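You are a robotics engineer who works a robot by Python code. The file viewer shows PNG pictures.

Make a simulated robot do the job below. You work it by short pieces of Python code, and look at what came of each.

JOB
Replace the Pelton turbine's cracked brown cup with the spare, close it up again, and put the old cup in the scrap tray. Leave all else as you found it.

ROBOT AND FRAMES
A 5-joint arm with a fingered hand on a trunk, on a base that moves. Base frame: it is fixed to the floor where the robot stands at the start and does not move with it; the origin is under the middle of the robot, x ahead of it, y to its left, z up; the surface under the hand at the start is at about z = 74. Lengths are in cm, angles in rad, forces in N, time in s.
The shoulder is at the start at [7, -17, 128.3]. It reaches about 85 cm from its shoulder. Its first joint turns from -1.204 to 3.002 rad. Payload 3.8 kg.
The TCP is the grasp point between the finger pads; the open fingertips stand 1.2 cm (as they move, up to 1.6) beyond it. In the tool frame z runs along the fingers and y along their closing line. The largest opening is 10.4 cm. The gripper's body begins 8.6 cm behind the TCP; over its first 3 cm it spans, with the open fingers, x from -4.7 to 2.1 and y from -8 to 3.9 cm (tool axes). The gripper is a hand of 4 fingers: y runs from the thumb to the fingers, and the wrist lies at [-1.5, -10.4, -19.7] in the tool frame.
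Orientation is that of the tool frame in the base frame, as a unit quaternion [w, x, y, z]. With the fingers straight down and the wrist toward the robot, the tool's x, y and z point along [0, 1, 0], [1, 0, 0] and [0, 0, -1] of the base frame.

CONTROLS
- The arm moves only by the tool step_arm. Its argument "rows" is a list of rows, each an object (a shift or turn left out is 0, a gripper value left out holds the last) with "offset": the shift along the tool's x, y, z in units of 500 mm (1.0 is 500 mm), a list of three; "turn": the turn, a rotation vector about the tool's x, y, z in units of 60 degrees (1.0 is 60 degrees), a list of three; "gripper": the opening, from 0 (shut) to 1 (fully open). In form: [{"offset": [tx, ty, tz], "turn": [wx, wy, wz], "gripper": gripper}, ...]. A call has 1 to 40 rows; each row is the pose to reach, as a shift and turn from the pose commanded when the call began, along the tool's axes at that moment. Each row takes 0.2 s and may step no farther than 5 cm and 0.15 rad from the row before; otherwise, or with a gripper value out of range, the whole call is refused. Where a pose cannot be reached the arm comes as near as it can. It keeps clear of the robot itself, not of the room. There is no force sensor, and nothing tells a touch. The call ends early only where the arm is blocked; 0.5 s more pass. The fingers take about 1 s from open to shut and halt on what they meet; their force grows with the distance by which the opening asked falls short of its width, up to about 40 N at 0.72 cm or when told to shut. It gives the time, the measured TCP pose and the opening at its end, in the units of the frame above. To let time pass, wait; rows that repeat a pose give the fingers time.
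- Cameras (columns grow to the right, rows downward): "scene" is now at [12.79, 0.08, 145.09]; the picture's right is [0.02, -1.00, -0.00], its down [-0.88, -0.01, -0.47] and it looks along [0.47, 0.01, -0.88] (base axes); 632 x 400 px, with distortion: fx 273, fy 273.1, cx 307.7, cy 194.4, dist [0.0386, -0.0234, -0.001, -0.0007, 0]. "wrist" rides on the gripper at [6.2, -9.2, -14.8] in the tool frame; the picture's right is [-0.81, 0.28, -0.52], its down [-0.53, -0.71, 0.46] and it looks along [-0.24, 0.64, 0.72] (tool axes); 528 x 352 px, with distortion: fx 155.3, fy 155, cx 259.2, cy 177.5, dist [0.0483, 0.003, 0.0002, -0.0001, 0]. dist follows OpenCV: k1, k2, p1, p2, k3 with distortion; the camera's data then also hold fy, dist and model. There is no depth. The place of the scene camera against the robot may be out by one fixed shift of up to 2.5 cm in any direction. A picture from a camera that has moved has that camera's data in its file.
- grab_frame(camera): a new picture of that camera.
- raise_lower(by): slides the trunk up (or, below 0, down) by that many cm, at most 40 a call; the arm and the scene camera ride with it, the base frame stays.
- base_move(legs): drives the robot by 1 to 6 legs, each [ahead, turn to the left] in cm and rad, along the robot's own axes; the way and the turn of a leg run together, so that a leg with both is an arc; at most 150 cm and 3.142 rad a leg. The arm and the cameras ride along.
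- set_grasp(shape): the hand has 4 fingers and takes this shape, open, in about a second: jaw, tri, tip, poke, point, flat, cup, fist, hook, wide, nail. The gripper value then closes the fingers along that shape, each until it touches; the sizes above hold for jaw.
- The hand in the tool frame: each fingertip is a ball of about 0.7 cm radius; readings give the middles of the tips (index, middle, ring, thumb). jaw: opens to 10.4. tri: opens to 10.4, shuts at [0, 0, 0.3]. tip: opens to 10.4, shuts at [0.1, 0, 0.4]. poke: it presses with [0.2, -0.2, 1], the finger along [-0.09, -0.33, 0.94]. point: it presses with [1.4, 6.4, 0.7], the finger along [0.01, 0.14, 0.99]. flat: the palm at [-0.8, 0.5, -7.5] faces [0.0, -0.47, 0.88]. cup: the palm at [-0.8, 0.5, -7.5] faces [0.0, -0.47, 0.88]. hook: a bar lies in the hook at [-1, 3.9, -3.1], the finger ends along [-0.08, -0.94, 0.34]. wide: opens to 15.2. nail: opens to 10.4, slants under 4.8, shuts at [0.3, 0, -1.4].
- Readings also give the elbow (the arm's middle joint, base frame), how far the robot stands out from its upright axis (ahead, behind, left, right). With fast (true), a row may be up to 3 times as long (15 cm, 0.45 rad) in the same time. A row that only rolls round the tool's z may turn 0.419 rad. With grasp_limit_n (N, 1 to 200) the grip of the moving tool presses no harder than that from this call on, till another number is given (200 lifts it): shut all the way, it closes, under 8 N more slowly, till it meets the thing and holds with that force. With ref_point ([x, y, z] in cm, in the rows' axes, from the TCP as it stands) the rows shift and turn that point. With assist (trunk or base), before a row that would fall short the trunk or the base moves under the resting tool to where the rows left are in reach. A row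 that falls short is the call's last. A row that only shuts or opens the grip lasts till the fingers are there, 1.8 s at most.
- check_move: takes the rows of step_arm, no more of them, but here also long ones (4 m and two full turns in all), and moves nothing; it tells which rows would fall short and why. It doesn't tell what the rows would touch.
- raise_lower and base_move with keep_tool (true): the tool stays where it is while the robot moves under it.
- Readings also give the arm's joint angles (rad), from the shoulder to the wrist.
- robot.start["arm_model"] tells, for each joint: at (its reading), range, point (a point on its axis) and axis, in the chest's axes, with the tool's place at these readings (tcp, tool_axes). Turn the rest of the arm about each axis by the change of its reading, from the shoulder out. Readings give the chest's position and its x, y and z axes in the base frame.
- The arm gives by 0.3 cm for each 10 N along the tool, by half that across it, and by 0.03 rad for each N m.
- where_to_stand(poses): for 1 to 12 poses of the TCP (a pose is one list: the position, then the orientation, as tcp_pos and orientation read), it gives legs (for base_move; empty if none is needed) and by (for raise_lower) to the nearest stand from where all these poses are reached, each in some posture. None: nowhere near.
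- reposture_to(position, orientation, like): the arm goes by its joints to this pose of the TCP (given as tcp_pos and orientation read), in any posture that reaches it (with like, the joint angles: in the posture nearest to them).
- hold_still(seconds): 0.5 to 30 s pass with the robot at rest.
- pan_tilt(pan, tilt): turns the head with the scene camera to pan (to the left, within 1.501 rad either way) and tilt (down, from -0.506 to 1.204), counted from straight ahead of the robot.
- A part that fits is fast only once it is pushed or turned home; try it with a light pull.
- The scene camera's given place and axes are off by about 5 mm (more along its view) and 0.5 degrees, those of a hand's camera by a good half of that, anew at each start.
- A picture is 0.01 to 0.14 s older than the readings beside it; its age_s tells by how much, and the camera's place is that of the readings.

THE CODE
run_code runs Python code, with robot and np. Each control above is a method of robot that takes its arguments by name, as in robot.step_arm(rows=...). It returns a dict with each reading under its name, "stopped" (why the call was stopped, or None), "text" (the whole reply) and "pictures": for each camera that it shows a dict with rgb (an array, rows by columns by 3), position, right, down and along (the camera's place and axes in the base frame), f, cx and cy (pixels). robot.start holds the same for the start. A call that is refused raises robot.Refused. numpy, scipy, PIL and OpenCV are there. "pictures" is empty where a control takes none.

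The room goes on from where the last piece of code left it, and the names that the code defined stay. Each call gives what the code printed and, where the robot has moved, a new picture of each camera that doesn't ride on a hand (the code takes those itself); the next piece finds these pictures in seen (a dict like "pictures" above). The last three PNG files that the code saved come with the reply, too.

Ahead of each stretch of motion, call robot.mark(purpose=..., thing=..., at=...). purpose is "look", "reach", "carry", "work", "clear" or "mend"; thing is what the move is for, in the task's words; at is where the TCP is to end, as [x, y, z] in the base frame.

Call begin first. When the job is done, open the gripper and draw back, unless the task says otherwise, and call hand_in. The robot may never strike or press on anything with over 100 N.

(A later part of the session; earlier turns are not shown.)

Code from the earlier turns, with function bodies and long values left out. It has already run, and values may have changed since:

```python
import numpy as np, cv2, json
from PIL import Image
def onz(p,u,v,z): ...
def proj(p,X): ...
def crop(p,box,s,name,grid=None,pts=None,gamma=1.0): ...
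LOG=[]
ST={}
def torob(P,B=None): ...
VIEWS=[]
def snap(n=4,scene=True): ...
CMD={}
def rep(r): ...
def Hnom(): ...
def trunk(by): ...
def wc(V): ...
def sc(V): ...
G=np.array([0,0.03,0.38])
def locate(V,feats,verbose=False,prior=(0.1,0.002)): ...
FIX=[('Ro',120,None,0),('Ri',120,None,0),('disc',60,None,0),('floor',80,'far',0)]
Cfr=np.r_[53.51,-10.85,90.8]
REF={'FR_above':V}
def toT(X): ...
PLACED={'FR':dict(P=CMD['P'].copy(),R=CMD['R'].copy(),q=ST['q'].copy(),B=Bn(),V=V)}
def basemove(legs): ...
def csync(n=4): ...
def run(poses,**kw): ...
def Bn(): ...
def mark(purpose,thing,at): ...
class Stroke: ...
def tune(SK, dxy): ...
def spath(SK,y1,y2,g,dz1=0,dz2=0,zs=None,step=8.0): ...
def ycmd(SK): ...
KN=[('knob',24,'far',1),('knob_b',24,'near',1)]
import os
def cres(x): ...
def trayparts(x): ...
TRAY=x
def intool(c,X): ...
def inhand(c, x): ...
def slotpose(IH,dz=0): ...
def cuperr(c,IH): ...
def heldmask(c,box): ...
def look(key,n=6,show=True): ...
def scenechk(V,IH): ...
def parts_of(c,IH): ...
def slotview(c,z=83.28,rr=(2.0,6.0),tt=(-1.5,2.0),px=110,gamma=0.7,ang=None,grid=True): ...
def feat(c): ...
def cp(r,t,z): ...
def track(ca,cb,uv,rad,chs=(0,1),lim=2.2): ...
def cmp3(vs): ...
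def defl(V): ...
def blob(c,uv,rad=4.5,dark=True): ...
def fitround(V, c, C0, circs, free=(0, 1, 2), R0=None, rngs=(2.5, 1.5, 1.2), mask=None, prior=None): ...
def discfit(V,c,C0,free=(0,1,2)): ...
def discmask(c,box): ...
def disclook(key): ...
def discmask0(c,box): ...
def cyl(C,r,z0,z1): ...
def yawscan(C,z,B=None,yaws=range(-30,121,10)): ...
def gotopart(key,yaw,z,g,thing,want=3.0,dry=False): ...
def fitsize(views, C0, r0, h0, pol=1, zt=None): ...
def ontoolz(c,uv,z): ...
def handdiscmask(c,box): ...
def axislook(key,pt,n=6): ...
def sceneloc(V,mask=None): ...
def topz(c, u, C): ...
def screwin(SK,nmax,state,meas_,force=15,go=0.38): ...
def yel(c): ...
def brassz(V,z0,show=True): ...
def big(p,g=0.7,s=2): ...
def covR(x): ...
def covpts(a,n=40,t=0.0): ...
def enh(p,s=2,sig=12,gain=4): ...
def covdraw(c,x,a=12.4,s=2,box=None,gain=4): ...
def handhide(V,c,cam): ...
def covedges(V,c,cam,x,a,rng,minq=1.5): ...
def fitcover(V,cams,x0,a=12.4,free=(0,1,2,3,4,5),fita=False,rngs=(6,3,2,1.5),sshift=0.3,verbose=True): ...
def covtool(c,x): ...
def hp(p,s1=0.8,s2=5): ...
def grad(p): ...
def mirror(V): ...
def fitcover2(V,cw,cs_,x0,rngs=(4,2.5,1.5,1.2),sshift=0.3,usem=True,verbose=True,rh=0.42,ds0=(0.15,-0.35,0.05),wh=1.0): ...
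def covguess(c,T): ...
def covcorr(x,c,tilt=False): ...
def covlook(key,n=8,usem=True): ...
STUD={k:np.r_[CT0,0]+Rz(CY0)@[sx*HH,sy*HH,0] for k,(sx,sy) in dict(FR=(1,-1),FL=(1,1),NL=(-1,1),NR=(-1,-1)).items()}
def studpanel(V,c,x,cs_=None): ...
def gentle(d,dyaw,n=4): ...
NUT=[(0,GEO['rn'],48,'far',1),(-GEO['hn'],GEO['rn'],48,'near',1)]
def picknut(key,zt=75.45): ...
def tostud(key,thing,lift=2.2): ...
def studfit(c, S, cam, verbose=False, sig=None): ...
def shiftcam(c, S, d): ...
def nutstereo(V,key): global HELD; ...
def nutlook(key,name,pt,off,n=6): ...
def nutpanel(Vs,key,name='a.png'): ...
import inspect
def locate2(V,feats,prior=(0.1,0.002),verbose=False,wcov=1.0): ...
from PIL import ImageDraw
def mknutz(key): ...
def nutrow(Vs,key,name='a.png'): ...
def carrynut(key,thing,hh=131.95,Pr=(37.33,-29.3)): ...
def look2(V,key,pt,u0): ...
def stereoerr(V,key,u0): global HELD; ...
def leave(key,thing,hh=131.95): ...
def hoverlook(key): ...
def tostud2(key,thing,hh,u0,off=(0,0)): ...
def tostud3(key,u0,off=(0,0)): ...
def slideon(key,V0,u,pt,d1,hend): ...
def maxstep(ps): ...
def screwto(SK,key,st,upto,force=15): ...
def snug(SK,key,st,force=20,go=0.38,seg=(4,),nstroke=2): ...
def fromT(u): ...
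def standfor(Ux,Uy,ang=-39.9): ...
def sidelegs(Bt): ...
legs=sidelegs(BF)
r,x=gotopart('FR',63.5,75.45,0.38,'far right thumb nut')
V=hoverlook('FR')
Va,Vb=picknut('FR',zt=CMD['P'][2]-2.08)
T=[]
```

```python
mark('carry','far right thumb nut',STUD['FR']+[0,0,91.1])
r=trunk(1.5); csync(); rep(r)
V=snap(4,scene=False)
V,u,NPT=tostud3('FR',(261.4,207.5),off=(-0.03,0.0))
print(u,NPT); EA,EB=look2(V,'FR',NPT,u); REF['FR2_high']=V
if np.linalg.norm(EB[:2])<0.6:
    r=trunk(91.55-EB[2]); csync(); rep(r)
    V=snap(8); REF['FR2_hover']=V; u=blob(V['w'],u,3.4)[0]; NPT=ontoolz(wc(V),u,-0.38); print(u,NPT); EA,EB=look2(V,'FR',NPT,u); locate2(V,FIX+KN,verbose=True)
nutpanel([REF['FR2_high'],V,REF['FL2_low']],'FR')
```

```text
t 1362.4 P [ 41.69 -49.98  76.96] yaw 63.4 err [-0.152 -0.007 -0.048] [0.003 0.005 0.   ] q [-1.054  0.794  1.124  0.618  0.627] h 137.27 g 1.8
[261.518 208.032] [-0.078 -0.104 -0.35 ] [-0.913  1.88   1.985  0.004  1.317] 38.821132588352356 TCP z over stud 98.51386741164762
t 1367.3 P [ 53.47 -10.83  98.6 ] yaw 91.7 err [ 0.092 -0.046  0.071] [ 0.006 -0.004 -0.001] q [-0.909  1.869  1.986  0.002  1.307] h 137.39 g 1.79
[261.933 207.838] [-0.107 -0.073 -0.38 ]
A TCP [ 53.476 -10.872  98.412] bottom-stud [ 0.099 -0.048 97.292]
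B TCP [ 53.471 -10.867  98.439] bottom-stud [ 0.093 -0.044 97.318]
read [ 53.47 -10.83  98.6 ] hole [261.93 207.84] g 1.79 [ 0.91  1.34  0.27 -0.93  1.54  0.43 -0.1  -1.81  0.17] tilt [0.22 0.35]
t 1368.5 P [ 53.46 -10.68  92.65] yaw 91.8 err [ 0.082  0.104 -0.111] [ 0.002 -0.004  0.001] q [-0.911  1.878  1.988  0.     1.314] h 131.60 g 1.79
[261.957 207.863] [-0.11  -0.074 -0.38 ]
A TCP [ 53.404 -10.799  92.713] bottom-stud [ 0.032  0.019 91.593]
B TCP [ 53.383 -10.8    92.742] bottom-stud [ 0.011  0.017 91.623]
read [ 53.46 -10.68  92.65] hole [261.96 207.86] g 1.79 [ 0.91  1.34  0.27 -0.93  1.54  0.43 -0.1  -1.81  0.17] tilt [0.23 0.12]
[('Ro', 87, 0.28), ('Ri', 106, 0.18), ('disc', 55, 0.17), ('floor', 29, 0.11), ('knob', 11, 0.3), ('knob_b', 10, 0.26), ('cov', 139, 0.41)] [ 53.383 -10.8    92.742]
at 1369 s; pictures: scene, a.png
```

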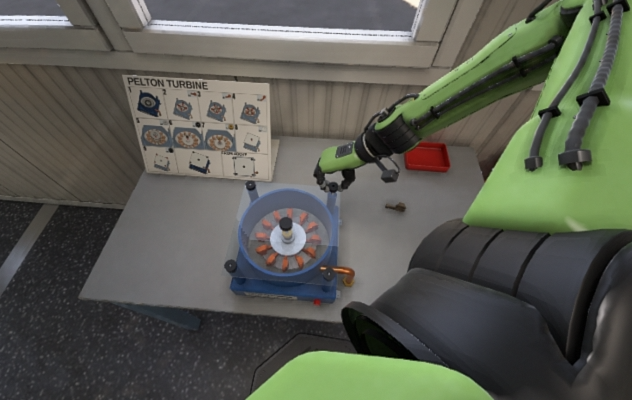

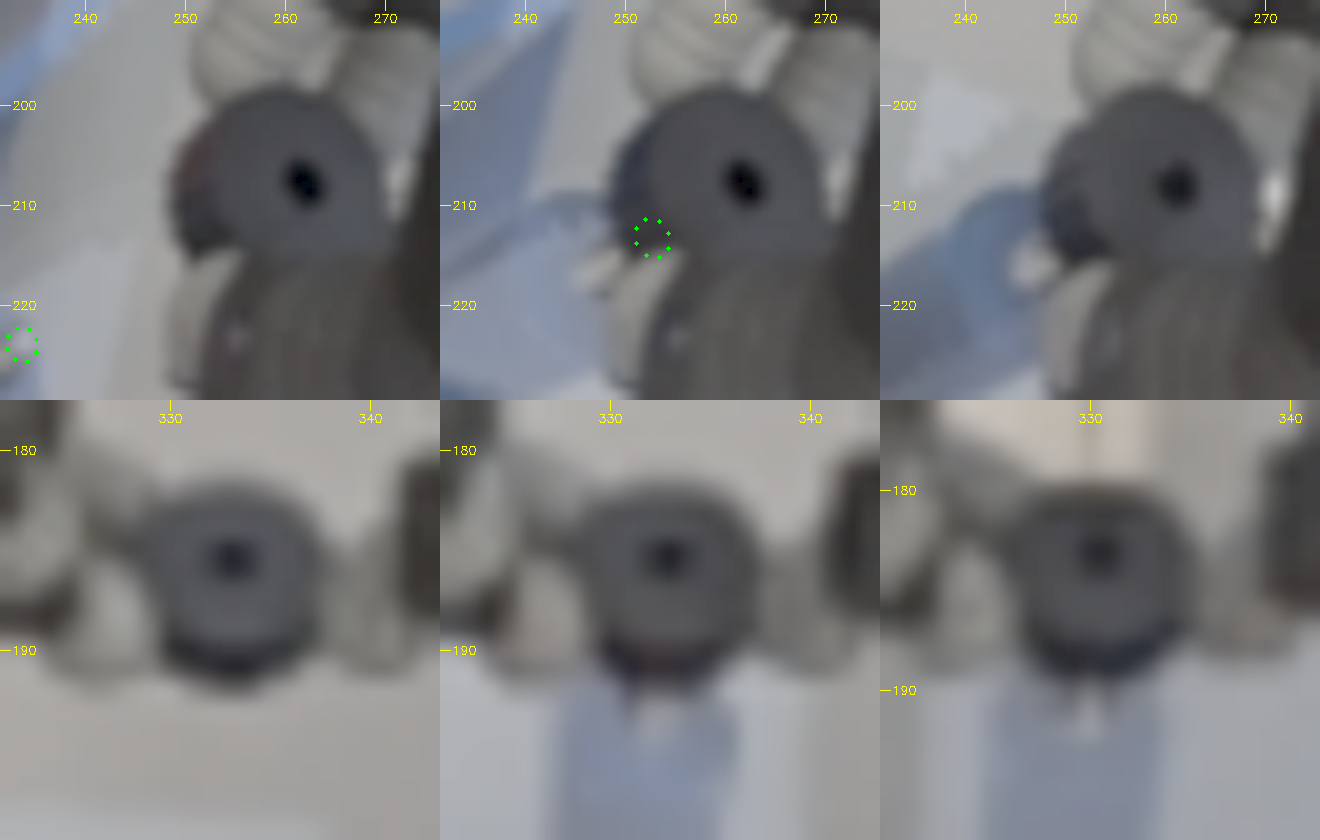

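```python
V0=V
V1,V2,ok=slideon('FR',V0,u,NPT,-0.95,89.9)
nutpanel([V0,V1,V2],'FR'); print(Hnom(),CMD['P'])
S0=Stroke(Cfr,Bn(),tmax=6.8); print(S0.h,S0.ya,S0.yb)
```

```text
t 1369.2 P [ 53.54 -10.85  91.74] yaw 91.7 err [0.091 0.029 0.039] [ 0.004 -0.002 -0.002] q [-0.911  1.873  1.986  0.002  1.311] h 130.58 g 1.77
A TCP [ 53.45  -10.837  91.652] bottom-stud [ 0.076 -0.018 90.532]
B TCP [ 53.429 -10.831  91.662] bottom-stud [ 0.054 -0.013 90.542]
read [ 53.54 -10.85  91.74] hole [261.72 207.91] g 1.77 [ 0.82  1.26  0.35 -0.92  1.35  0.33  0.03 -1.93  0.28] tilt [0.11 0.23]
in-hand shift [-0.24  0.05] dq [ 0.    -0.005 -0.002  0.002 -0.003]
t 1369.9 P [ 53.32 -10.8   91.32] yaw 91.8 err [-0.131  0.046  0.256] [ 0.006 -0.004  0.   ] q [-0.909  1.876  1.986  0.002  1.312] h 129.95 g 1.8
A TCP [ 53.357 -10.82   91.236] bottom-stud [-0.014  0.002 90.116]
B TCP [ 53.345 -10.802  91.256] bottom-stud [-0.027  0.018 90.136]
read [ 53.32 -10.8   91.32] hole [262.33 207.53] g 1.8 [ 0.82  1.26  0.35 -0.94  1.34  0.33  0.13 -1.88  0.26] tilt [0.22 0.35]
dq [ 0.002 -0.002 -0.002  0.002 -0.002]
130.0 [ 53.445 -10.84   91.09 ]
130.00581973500036 -20 76
at 1370 s; pictures: scene, a.png
```

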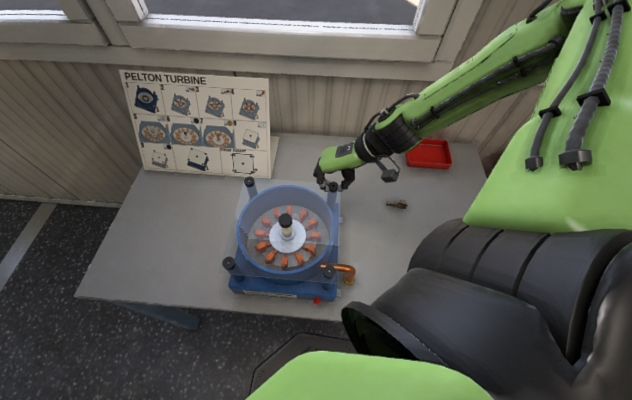

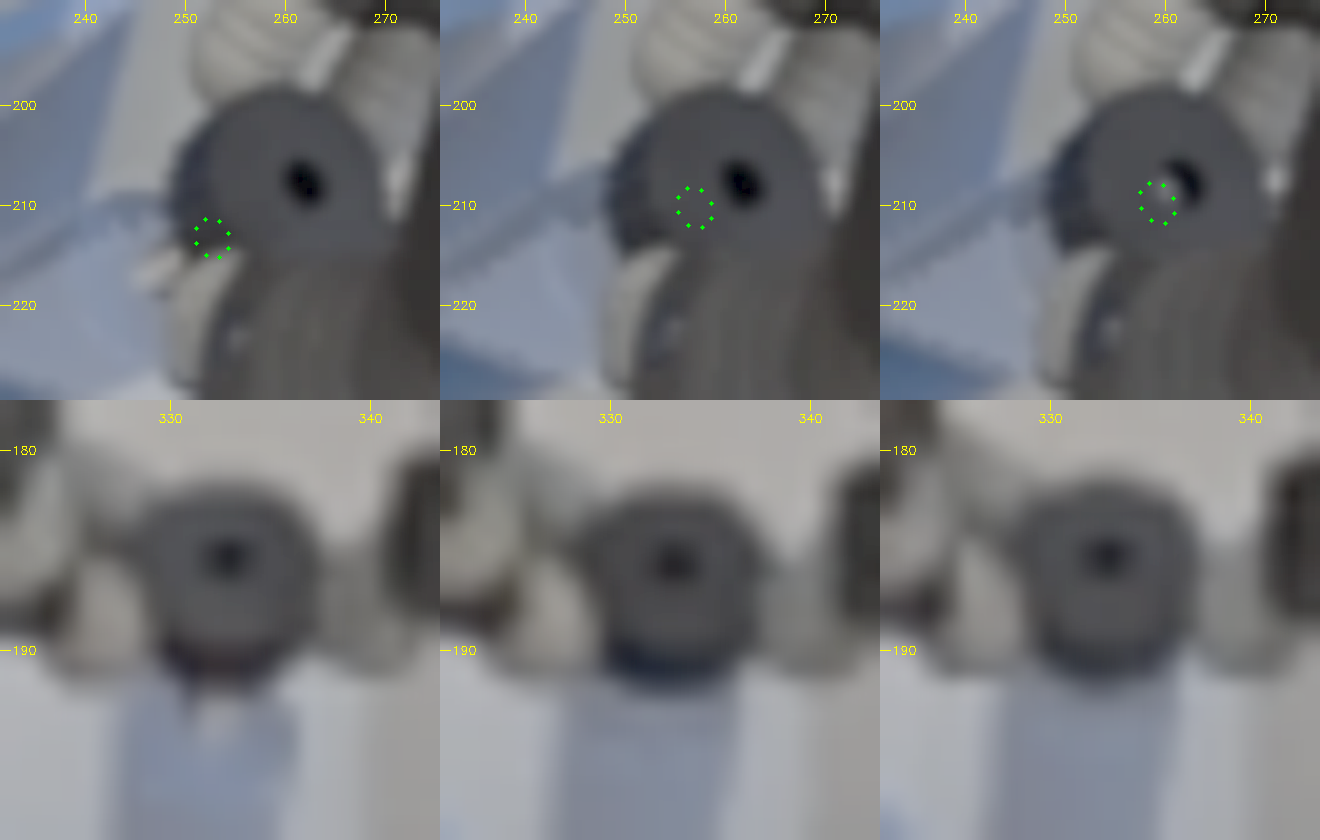

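```python
SK=Stroke(Cfr,Bn(),tmax=6.8,ylim=(-24,100),h=Bn()[3]); print(SK.h,SK.ya,SK.yb)
tune(SK,np.array([0.06,0.0]))
print([round(float((p[0]+p[1]@G)[2]),2) for p in spath(SK,SK.yb,SK.ya,0.0)])
ps=spath(SK,40,SK.ya,0.0); print(maxstep(ps),maxstep(ps+spath(SK,SK.ya,SK.yb,0.38)+spath(SK,SK.yb,SK.ya,0.0)),[round(float(p[0][2]),2) for p in ps])
mark('work','far right thumb nut',Cfr+[0,0,0.4])
r=run(ps,grasp_limit_n=15)
if r is not None:
    LOG[-1]['loaded']=True; rep(r)
    stFR=dict(tot=40-SK.ya,z=91.55,V=[]); V=snap(4,scene=False); stFR['V'].append(V); stFR['z']=mknutz('FR')(V,91.55); print(ST['tips'][[0,1,3]].ravel())
    if not r['short']: print(screwto(SK,'FR',stFR,330))
    nutrow(stFR['V'][-8:],'FR')
```

```text
129.95 -20 78
lo [-0.37 -0.37 -0.37 -0.37 -0.37 -0.37 -0.37 -0.37 -0.37 -0.37 -0.22 -0.22 -0.22 -0.37 -0.07] 
hi [0.52 0.52 0.37 0.37 0.37 0.22 0.22 0.22 0.22 0.37 0.52 0.52 0.52 0.52 0.52] 
off [ 0.    0.    0.    0.   -0.01 -0.02 -0.03 -0.03 -0.02  0.    0.02  0.03  0.02  0.05  0.14]
[91.02, 90.99, 90.97, 90.93, 90.85, 90.74, 90.61, 90.65, 90.76, 90.84, 90.87, 90.86, 90.84, 90.82, 90.8]
0.13440807581767672 0.13440807581767672 [91.02, 90.99, 91.09, 91.19, 91.25, 91.25, 91.22, 91.2, 91.18]
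t 1372.3 P [ 53.59 -10.81  91.32] yaw 31.8 err [0.045 0.055 0.139] [ 0.005 -0.003  0.001] q [-1.11   2.213  2.283 -0.969  2.513] h 129.91 g 1.71
    outline 91.55 (8) hole 91.67 miss 0.3 area 13.8 TCP [ 53.428 -10.79   91.35 ]
[ 0.86  1.38  0.42 -0.88  1.56  0.35  0.01 -1.84  0.26]
    outline 91.51 (8) hole 91.61 miss 0.1 area 14.5 TCP [ 53.436 -10.903  91.283]
 158 t1381 err [-0.03  0.03  0.07] eyaw 0.001 nut z 91.51 g 1.71 tips [ 0.87  1.5  -0.82  1.4   0.01 -1.84] h 130.15
    outline 91.43 (11) hole 91.61 miss 0.3 area 13.0 TCP [ 53.494 -10.969  91.326]
 256 t1390 err [ 0.14 -0.05  0.15] eyaw 0.001 nut z 91.43 g 1.67 tips [ 0.87  1.5  -0.82  1.4  -0.1  -1.87] h 129.84
    outline 91.45 (9) hole 91.55 miss 0.2 area 12.9 TCP [ 53.401 -10.929  91.315]
 354 t1399 err [ 0.01 -0.08  0.2 ] eyaw -0.004 nut z 91.45 g 1.82 tips [ 0.87  1.5  -0.89  1.54 -0.14 -1.71] h 129.85
more
at 1399 s; pictures: scene, a.png
```

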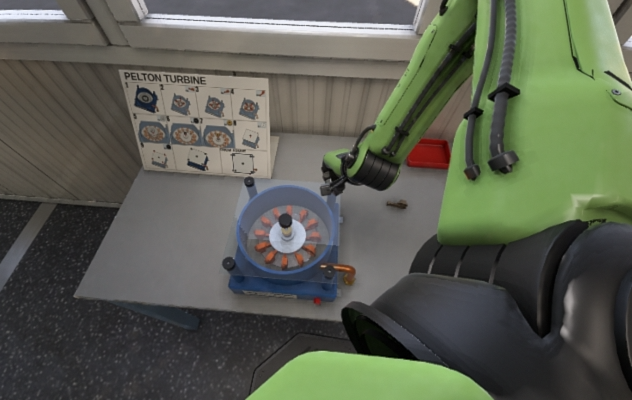

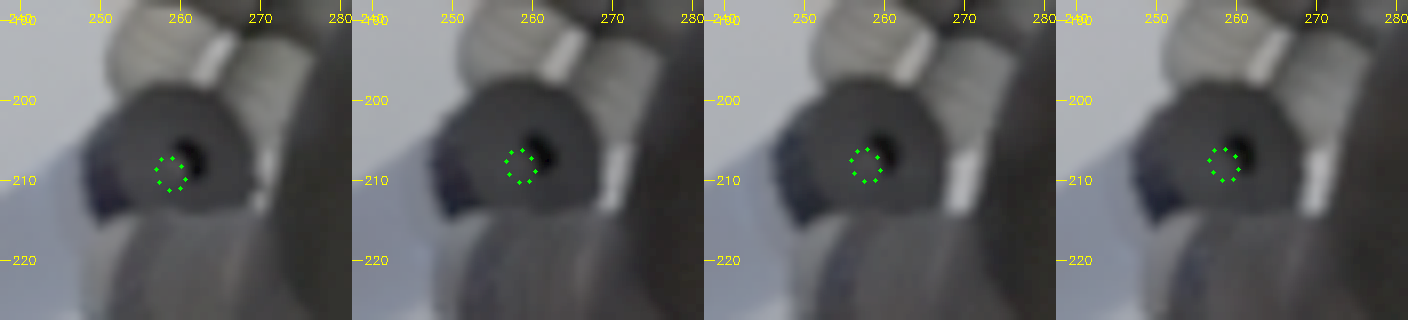

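```python
print(screwto(SK,'FR',stFR,1100))
nutrow(stFR['V'][-8:],'FR')
```

```text
outline 91.44 (10) hole 91.58 miss 0.3 area 12.2 TCP [ 53.457 -10.872  91.332]
 452 t1408 err [ 0.06 -0.04  0.21] eyaw 0.001 nut z 91.44 g 1.81 tips [ 0.87  1.5  -0.98  1.4  -0.23 -1.76] h 129.91
    outline 91.40 (10) hole 91.55 miss 0.3 area 12.9 TCP [ 53.406 -10.851  91.373]
 550 t1417 err [-0.   -0.05  0.25] eyaw -0.001 nut z 91.40 g 1.57 tips [ 0.9   1.37 -0.9   1.45 -0.23 -1.76] h 129.93
    outline 91.31 (11) hole 91.59 miss 0.7 area 10.1 TCP [ 53.501 -10.926  91.266]
 648 t1426 err [0.16 0.01 0.09] eyaw -0.002 nut z 91.31 g 1.78 tips [ 0.83  1.58 -0.92  1.41 -0.23 -1.76] h 129.88
    outline 91.34 (10) hole 91.62 miss 0.6 area 8.1 TCP [ 53.485 -11.055  91.321]
 746 t1435 err [ 0.05 -0.22  0.14] eyaw 0.001 nut z 91.34 g 1.88 tips [ 0.84  1.61 -1.01  1.37 -0.14 -1.67] h 129.92
    outline 91.29 (10) hole 91.57 miss 0.5 area 8.4 TCP [ 53.435 -10.914  91.302]
 844 t1444 err [-0.03  0.06  0.09] eyaw -0.004 nut z 91.29 g 1.72 tips [ 0.87  1.45 -0.76  1.47  0.01 -1.78] h 130.06
    outline 91.24 (7) hole 91.55 miss 0.5 area 8.8 TCP [ 53.432 -10.92   91.323]
 942 t1453 err [-0.04  0.05  0.1 ] eyaw -0.002 nut z 91.24 g 1.67 tips [ 0.86  1.5  -0.94  1.38 -0.02 -1.65] h 130.03
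    outline 91.21 (8) hole 91.63 miss 1.1 area 7.8 TCP [ 53.452 -10.862  91.303]
1040 t1462 err [-0.03  0.1   0.09] eyaw -0.002 nut z 91.21 g 1.72 tips [ 1.06  1.38 -0.79  1.5   0.07 -1.79] h 129.97
    outline 91.22 (10) hole 91.60 miss 0.7 area 6.3 TCP [ 53.414 -10.839  91.3  ]
1138 t1471 err [ 0.02 -0.05  0.16] eyaw -0.001 nut z 91.22 g 1.81 tips [ 0.9   1.47 -0.88  1.51 -0.01 -1.75] h 129.99
more
at 1471 s; pictures: scene, a.png
```

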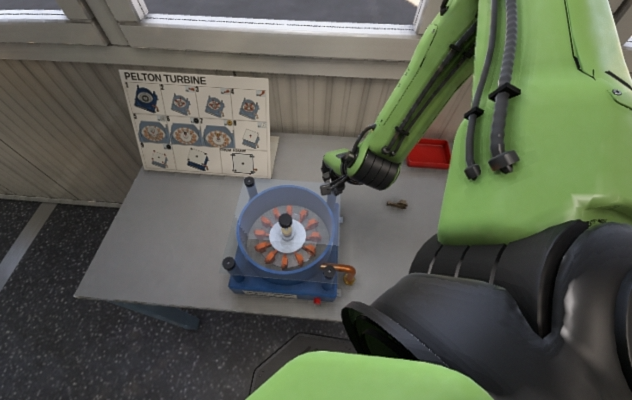

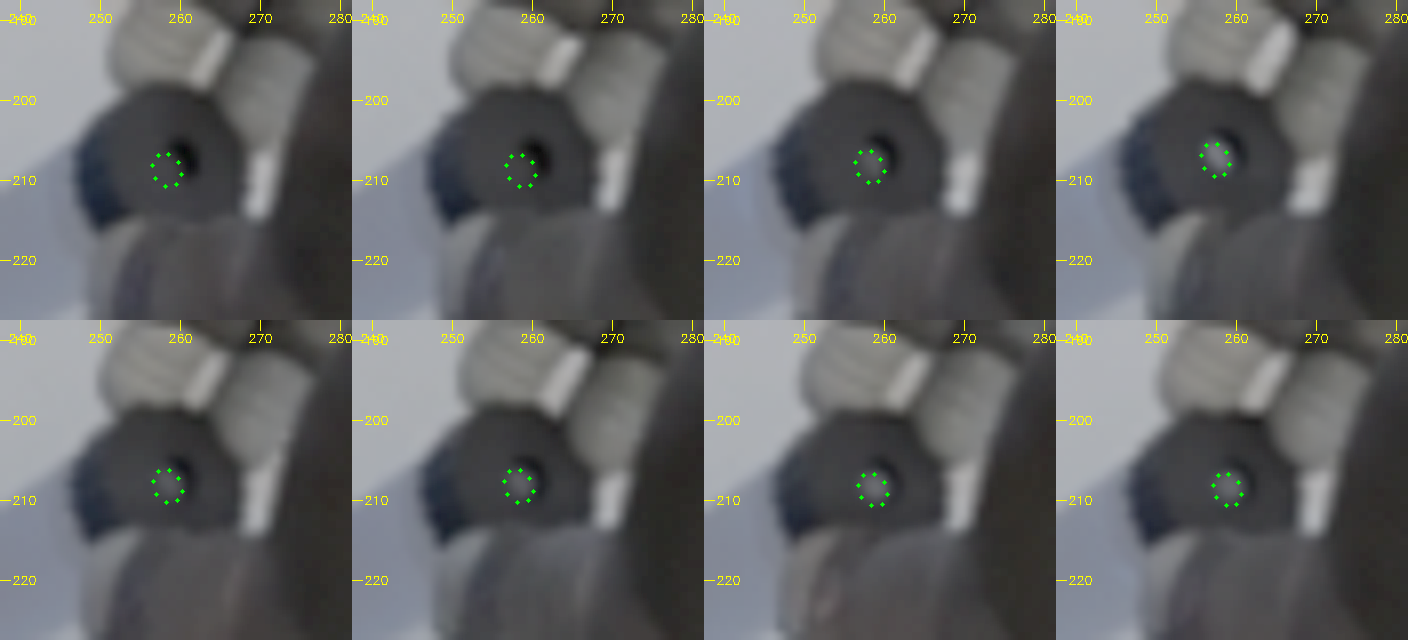

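```python
print(snug(SK,'FR',stFR,seg=(4,4)))
nutrow(stFR['V'][-4:],'FR')
```

```text
1161 t1481 yaw 54 err [0.19 0.05 0.11] eyaw 0.001 g 1.61 tips [ 0.97  1.53 -0.94  1.45 -0.22 -1.73]
1190 t1482 yaw 25 err [0.31 0.07 0.11] eyaw -0.002 g 1.66 tips [ 1.01  1.41 -1.01  1.2  -0.24 -1.87]
1218 t1483 yaw -3 err [0.17 0.03 0.08] eyaw 0.005 g 1.5 tips [ 0.85  1.45 -0.9   1.37 -0.32 -1.79]
1236 t1485 yaw -20 err [ 0.04 -0.06  0.06] eyaw 0.008 g 1.55 tips [ 0.82  1.47 -0.86  1.36 -0.34 -1.7 ]
1259 t1491 yaw 54 err [ 0.07 -0.02  0.13] eyaw 0.001 g 1.48 tips [ 0.92  1.43 -0.92  1.45 -0.59 -1.55]
seat
at 1491 s; pictures: scene, a.png
```

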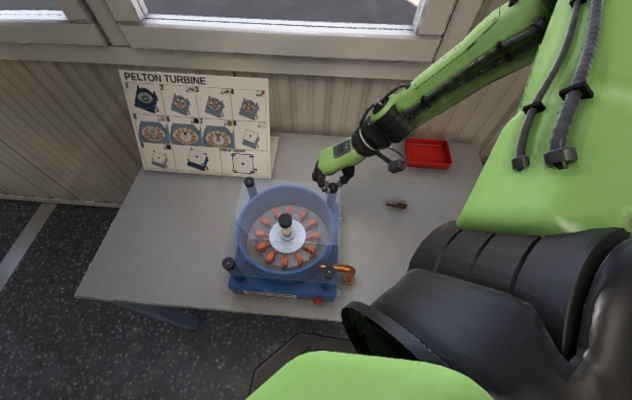

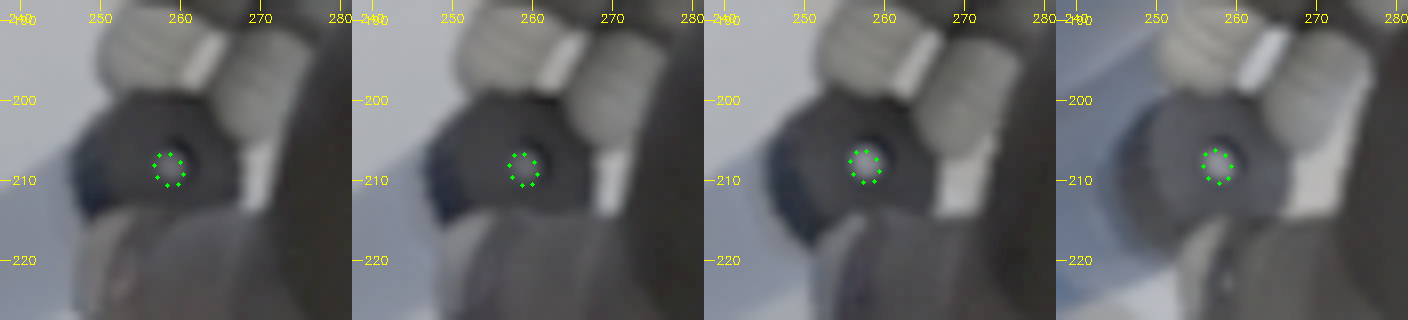

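```python
y=ycmd(SK); r=run(spath(SK,y,y-22,0.0),grasp_limit_n=20); LOG[-1]['loaded']=True; stFR['tot']+=22
print(r['e'].round(2),'eyaw %.3f'%r['er'][2],'g',ST['g'],'tips',ST['tips'][[0,1,3],:2].ravel())
V=snap(4,scene=False); stFR['V'].append(V); locate2(V,FIX+KN); nutrow(stFR['V'][-4:],'FR')
```

```text
[-0.2   0.01  0.31] eyaw 0.009 g 1.47 tips [ 0.9   1.17 -0.83  1.37 -0.26 -1.8 ]
at 1492 s; pictures: scene, a.png
```

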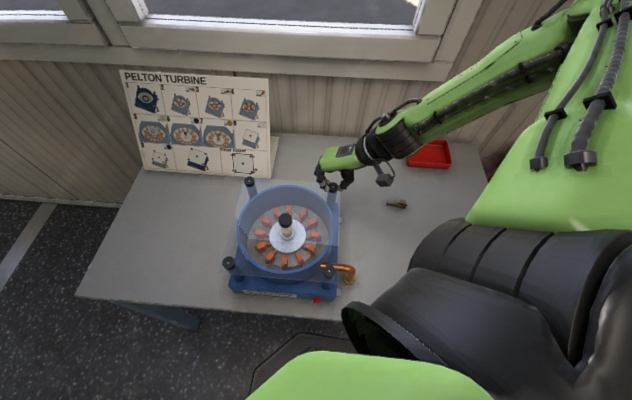

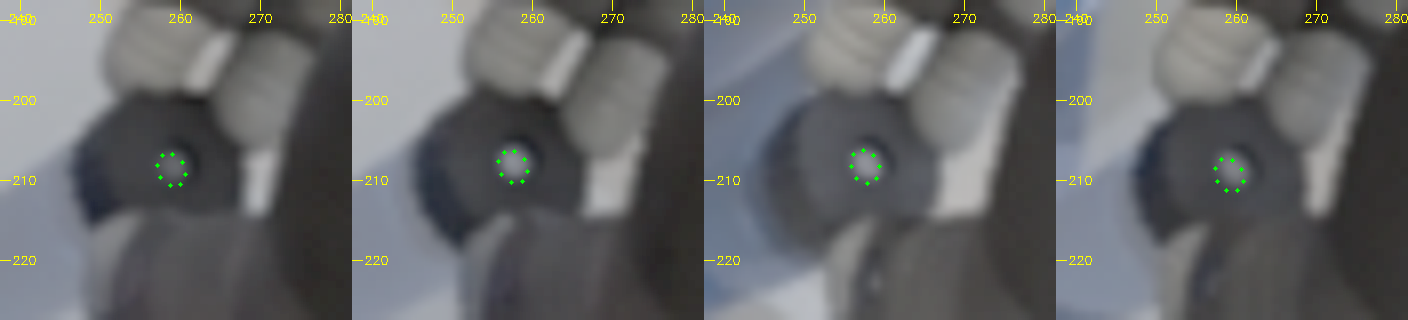

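```python
V0,V,r=leave('FR','far right thumb nut',hh=133.0)
T=[]
for W_ in [VIEWS[3],V0,V]:
    crop(W_['w'],(232,188,276,232),10,'_t.png',10,gamma=0.55); T.append(np.array(Image.open('_t.png')))
os.remove('_t.png'); Image.fromarray(np.hstack(T)).save('a.png')
for k,i in (('FR',3),('FL',29),('NL',48),('NR',63)):
    print(k,'first, then now')
    for W_ in (VIEWS[i],REF[k+'2_done']):
        c=locate(W_,FIX+KN); x,n,e=fitround(W_,c,[*STUD[k][:2],91.2],NUT,(2,)); print('   %.2f'%x[2],n,e)
```

```text
t 1493.7 P [ 53.61 -10.93  90.95] yaw 83.9 err [ 0.042 -0.047 -0.035] [ 0.004 -0.     0.001] q [-0.902  1.834  2.025 -0.106  1.391] h 130.00 g 4.11
t 1494.8 P [ 53.61 -10.94  93.76] yaw 83.9 err [ 0.042 -0.057 -0.225] [ 0.002 -0.     0.001] q [-0.902  1.834  2.025 -0.108  1.391] h 132.93 g 4.15
    outline 91.37 (28) hole 91.58 miss 0.5 area 8.4 TCP [ 53.559 -10.849  90.939]
    outline 91.31 (36) hole 91.59 miss 0.5 area 8.6 TCP [ 53.531 -10.904  93.855]
FR first, then now
   91.25 43 0.45
   91.29 31 0.32
FL first, then now
   91.27 39 0.45
   91.18 29 0.27
NL first, then now
   91.28 37 0.92
   91.24 37 0.42
NR first, then now
   91.32 35 0.79
   91.25 42 0.3
at 1495 s; pictures: scene, a.png
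```

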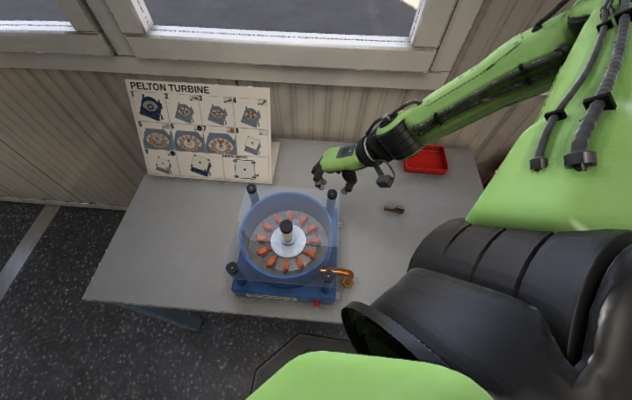

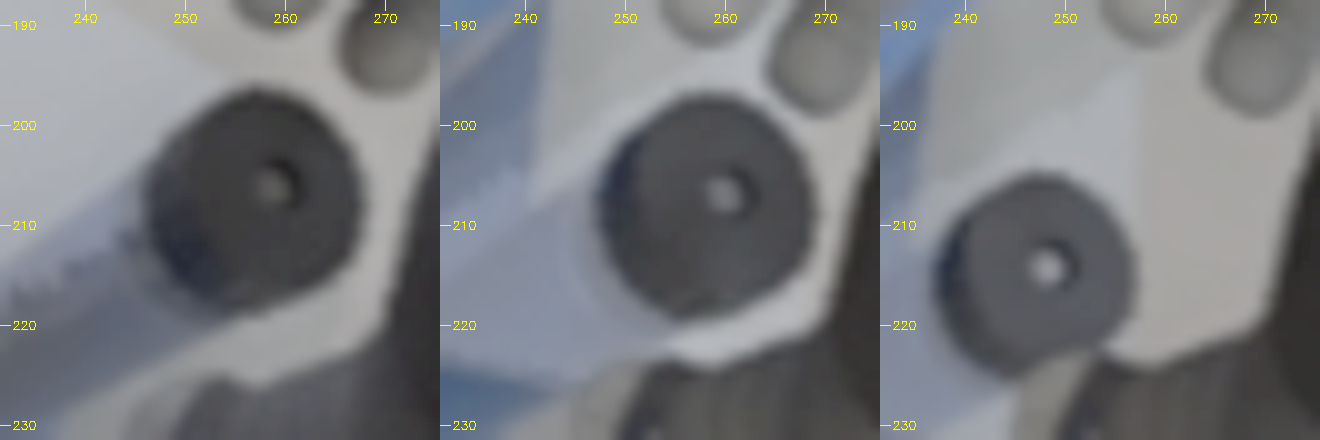

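```python
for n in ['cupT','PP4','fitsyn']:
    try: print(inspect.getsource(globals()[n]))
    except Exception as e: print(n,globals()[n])
T=[]
for nm in ('old_above','old_down','old_free','spare_above','spare_down','spare_grip'):
    W_=REF[nm]; crop(W_['w'],(205,170,295,260),5,'_t.png',20,gamma=0.55); T.append(np.array(Image.open('_t.png'))); print(nm,W_['P'],W_['g'],W_['tips'][[0,1,3]].ravel())
os.remove('_t.png'); Image.fromarray(np.vstack([np.hstack(T[:3]),np.hstack(T[3:])])).save('a.png')
k=sc(V); crop(k,(370,135,470,225),10,'b.png',10,gamma=0.7,pts=np.vstack([proj(k,trayparts(TRAY)[0]),proj(k,np.array([[66.3,-22.85,77.1]]))]))
```

```text
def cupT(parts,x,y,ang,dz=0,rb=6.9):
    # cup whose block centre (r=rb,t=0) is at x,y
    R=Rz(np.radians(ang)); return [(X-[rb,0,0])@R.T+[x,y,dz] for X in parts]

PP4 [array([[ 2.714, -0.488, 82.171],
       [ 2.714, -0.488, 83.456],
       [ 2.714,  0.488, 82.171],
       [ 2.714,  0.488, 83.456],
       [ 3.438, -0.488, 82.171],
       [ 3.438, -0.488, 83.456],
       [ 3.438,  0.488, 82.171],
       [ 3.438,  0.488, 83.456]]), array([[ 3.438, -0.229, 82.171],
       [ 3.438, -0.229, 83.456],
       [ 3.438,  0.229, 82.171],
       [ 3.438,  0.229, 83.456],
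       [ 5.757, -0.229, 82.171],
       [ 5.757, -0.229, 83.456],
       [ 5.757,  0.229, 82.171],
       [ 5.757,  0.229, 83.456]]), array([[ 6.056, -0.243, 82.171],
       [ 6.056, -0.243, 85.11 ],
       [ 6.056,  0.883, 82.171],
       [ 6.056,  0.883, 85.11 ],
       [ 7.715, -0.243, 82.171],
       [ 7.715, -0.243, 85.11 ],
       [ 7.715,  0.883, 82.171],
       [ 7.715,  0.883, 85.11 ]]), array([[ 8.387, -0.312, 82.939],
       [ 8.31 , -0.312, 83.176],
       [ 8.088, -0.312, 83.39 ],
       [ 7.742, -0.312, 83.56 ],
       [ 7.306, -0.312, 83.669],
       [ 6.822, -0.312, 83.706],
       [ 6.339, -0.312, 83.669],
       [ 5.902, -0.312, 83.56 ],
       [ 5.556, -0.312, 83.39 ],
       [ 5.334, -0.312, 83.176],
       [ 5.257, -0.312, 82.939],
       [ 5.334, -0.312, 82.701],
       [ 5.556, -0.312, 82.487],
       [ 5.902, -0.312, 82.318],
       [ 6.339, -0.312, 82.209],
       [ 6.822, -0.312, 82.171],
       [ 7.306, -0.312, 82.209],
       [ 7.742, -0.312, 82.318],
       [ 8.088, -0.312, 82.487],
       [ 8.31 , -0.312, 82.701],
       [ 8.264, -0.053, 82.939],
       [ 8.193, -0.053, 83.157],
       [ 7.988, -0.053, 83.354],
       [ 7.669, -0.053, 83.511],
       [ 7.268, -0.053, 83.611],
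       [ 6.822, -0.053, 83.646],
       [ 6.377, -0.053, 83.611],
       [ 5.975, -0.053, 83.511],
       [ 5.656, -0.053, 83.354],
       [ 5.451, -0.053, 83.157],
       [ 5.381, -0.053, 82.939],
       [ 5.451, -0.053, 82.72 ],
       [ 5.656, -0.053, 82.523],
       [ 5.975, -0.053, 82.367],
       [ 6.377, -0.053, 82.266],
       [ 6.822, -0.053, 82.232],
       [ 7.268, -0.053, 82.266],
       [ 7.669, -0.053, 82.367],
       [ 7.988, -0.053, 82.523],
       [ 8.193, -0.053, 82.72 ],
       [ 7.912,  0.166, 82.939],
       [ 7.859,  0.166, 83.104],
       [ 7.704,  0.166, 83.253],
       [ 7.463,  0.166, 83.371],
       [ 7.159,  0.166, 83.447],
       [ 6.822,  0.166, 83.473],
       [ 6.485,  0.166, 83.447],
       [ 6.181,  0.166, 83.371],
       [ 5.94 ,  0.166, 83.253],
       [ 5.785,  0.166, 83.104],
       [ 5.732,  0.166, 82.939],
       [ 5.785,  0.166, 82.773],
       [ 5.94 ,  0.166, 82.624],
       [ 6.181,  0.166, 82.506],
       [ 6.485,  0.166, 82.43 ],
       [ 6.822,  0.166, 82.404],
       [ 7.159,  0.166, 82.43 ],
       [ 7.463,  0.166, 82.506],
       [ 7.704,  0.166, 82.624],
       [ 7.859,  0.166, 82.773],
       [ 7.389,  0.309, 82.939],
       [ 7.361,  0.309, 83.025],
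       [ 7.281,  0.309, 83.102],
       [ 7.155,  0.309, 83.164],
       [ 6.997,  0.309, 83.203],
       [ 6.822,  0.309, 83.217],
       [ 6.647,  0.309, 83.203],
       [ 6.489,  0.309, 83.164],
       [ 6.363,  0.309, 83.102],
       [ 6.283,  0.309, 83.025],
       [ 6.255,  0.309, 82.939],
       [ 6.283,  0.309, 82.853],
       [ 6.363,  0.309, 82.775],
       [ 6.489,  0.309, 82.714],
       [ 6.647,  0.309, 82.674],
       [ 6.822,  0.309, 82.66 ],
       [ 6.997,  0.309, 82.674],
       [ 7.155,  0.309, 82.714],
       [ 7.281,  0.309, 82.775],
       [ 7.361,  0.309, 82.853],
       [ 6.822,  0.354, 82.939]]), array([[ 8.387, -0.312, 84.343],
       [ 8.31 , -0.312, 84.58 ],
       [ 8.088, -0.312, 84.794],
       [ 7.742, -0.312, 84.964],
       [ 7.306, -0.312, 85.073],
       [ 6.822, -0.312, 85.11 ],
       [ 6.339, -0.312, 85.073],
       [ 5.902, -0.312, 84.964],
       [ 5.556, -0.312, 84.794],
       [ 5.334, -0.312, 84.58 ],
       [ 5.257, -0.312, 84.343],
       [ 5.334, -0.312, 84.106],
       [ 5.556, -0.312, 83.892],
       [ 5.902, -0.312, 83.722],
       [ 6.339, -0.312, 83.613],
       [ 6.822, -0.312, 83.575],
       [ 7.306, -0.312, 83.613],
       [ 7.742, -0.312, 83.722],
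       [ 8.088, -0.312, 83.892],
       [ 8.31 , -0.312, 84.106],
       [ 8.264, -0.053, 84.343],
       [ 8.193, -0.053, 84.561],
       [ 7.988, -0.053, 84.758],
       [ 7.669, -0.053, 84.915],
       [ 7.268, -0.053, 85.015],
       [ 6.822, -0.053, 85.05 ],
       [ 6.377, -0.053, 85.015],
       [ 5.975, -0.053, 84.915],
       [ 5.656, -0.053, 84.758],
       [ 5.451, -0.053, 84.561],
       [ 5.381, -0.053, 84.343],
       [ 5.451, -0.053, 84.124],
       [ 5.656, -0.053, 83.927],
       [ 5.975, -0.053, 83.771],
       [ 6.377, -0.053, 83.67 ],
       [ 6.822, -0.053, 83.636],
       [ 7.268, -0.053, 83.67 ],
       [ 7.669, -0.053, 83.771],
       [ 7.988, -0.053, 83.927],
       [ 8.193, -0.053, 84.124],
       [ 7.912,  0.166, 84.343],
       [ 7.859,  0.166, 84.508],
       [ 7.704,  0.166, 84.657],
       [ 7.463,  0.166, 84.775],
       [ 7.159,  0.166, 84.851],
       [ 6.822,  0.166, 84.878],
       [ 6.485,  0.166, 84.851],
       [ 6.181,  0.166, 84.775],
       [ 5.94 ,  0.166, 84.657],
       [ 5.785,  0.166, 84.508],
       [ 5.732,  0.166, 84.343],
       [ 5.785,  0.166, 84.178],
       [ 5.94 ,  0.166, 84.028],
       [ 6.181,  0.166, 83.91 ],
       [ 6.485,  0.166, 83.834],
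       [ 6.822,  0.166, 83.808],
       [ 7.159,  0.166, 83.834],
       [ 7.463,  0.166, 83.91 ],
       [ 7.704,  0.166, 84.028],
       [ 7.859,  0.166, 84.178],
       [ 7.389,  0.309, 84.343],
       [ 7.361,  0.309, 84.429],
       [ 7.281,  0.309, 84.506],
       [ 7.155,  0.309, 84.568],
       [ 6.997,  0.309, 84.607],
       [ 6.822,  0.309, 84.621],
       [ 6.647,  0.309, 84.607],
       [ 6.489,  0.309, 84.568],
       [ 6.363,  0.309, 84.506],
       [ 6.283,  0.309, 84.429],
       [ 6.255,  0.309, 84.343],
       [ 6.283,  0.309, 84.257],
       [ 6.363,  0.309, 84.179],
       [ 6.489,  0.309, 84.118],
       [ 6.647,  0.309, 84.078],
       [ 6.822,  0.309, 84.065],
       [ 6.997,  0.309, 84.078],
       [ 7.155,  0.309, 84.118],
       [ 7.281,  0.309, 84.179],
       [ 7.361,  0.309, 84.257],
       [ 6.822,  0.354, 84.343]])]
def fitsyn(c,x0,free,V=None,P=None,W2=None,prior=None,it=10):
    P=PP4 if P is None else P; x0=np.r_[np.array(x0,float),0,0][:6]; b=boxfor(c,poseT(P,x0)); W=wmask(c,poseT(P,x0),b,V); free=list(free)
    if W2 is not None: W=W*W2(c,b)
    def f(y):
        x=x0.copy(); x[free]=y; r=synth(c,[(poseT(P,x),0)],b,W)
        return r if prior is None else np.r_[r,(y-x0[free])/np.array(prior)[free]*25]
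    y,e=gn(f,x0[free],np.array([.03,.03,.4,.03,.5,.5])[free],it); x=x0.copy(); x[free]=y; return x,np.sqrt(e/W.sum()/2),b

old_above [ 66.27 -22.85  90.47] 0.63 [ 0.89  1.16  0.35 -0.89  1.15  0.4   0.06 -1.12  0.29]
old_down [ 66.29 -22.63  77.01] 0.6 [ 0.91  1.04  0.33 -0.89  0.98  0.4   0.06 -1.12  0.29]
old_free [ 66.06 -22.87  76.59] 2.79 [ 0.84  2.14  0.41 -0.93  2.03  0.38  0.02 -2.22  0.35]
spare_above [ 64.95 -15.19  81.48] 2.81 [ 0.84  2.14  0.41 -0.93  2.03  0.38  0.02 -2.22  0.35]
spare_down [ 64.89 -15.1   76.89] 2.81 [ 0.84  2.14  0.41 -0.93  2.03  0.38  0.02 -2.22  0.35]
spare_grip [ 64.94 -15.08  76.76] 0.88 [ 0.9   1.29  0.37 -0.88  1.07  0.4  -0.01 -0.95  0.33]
at 1495 s; pictures: a.png, b.png
```

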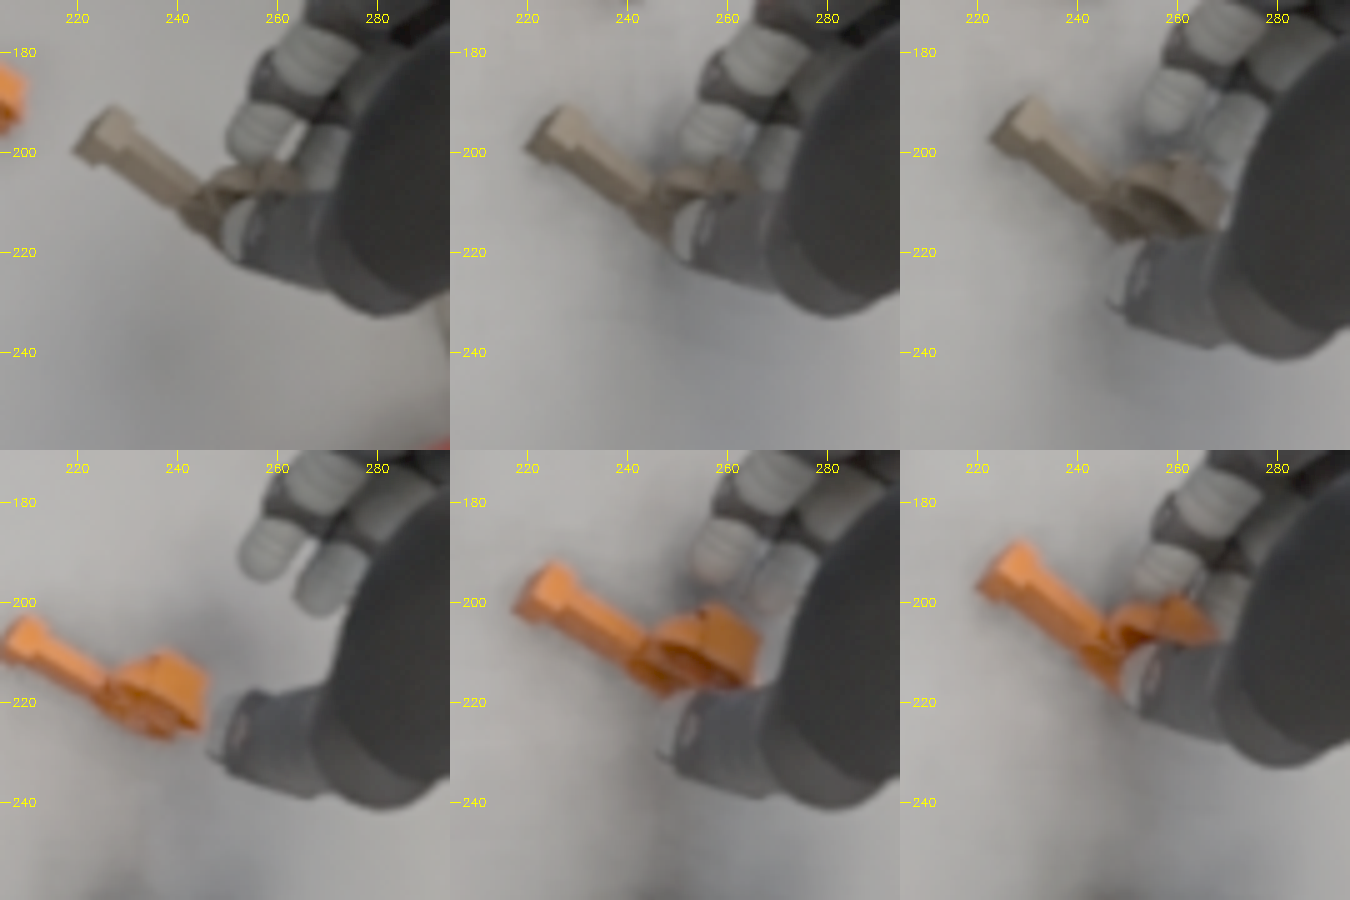

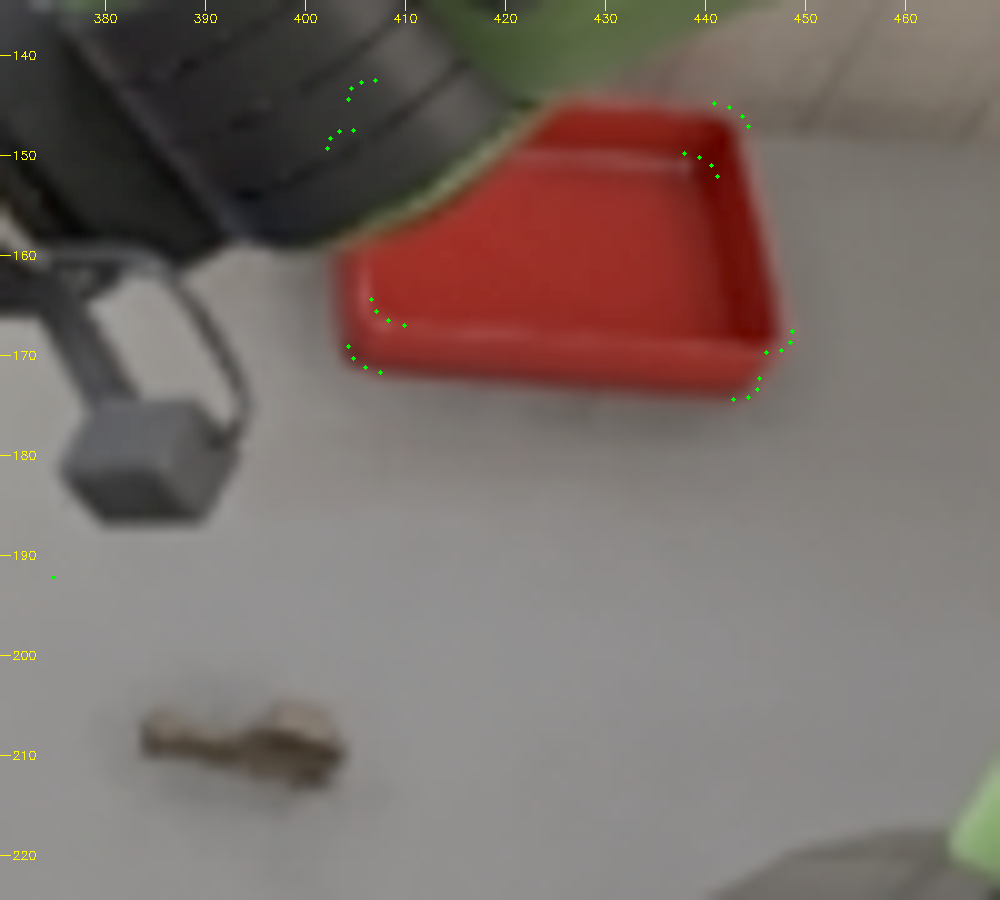

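```python
print(onz(k,398,209,75.3),onz(k,385,208,74.8))
names={id(v):n for n,v in REF.items() if isinstance(v,dict)}
i0=[i for i,W_ in enumerate(VIEWS) if W_ is REF['old_free']][0]
L=[(i,W_) for i,W_ in enumerate(VIEWS) if i>=i0 and W_.get('s') is not None]
print([(i,names.get(id(W_))) for i,W_ in L])
def topview(c,x0=52,x1=76,y0=-38,y1=-14,z=75.0,n=192):
    xs=np.linspace(x1,x0,n); ys=np.linspace(y1,y0,n); X=np.array([[x,y,z] for x in xs for y in ys]); uv=proj(c,X).astype(np.float32).reshape(n,n,2)
    return cv2.remap((255*(c['rgb']/255.)**0.7).astype(np.uint8),uv[...,0],uv[...,1],cv2.INTER_CUBIC)
sel=L[::max(1,len(L)//40)][:48]; T=[]
for i,W_ in sel:
    im=Image.fromarray(topview(sc(W_))); ImageDraw.Draw(im).text((3,3),'%d %s'%(i,names.get(id(W_))),fill=(255,255,0)); T.append(np.array(im))
while len(T)%8: T.append(T[0]*0)
Image.fromarray(np.vstack([np.hstack(T[i:i+8]) for i in range(0,len(T),8)])).save('a.png')
```

```text
[ 63.131 -30.771  75.3  ] [ 62.803 -26.925  74.8  ]
[(132, 'old_free'), (133, 'spare_above'), (134, 'spare_down'), (135, 'spare_grip'), (136, 'spare_up'), (137, 'ins_above'), (138, 'ins1'), (139, 'ins2'), (140, 'ins3'), (141, 'ins4'), (142, 'ins5'), (143, 'ins6'), (144, 'ins7'), (145, 'ins8'), (146, 'ins9'), (147, 'ins10'), (148, 'ins11'), (149, 'ins12'), (150, 'cups_done'), (151, 'disc2_above'), (155, 'disc2_hover'), (156, 'disc2_low'), (157, 'disc2_low2'), (158, 'disc2_in'), (159, 'disc2_seat'), (160, 'disc2_done'), (161, 'spacer2_above'), (165, 'spacer2_hover'), (166, 'spacer2_low'), (167, 'spacer2_low2'), (168, 'spacer2_in'), (169, 'spacer2_in2'), (170, 'spacer2_seat'), (171, 'spacer2_done'), (172, 'brass2_above'), (175, 'brass2_hover'), (176, 'brass2_low'), (177, 'brass2_in'), (178, 'brass2_in2'), (196, 'brass2_done'), (197, 'cover2_above'),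 (198, 'cover2_down'), (199, 'cover2_grip'), (200, 'cover2_up'), (201, 'cover2_over'), (202, 'cover2_turned'), (203, 'cover2_low'), (204, 'cover2_low2'), (205, 'cover2_low3'), (206, 'cover2_low4'), (207, 'cover2_in'), (208, 'cover2_seat'), (209, 'cover2_free'), (210, 'NR_stand'), (211, 'NR2_above'), (214, 'NR2_hover'), (215, 'NR2_low'), (216, 'NR2_low2'), (217, None), (218, 'NR2_in'), (219, 'NR2_in2'), (233, 'NR2_clear'), (234, 'NL2_above'), (237, 'NL2_up'), (238, 'NL2_hover'), (239, None), (240, 'NL2_low'), (241, 'NL2_low2'), (242, 'NL2_in'), (243, 'NL2_in2'), (257, 'NL2_clear'), (258, 'FL2_stand'), (259, 'FL2_above'), (263, None), (264, 'FL2_hover'), (265, 'FL2_low'), (266, 'FL2_in'), (267, 'FL2_in2'), (281, 'FL2_clear'), (282, 'FR2_stand'), (283, 'FR2_above'), (287, 'FR2_high'), (288, 'FR2_hover'), (289, 'FR2_in'), (290, 'FR2_in2'), (307, 'FR2_clear')]
at 1495 s; pictures: a.png
```

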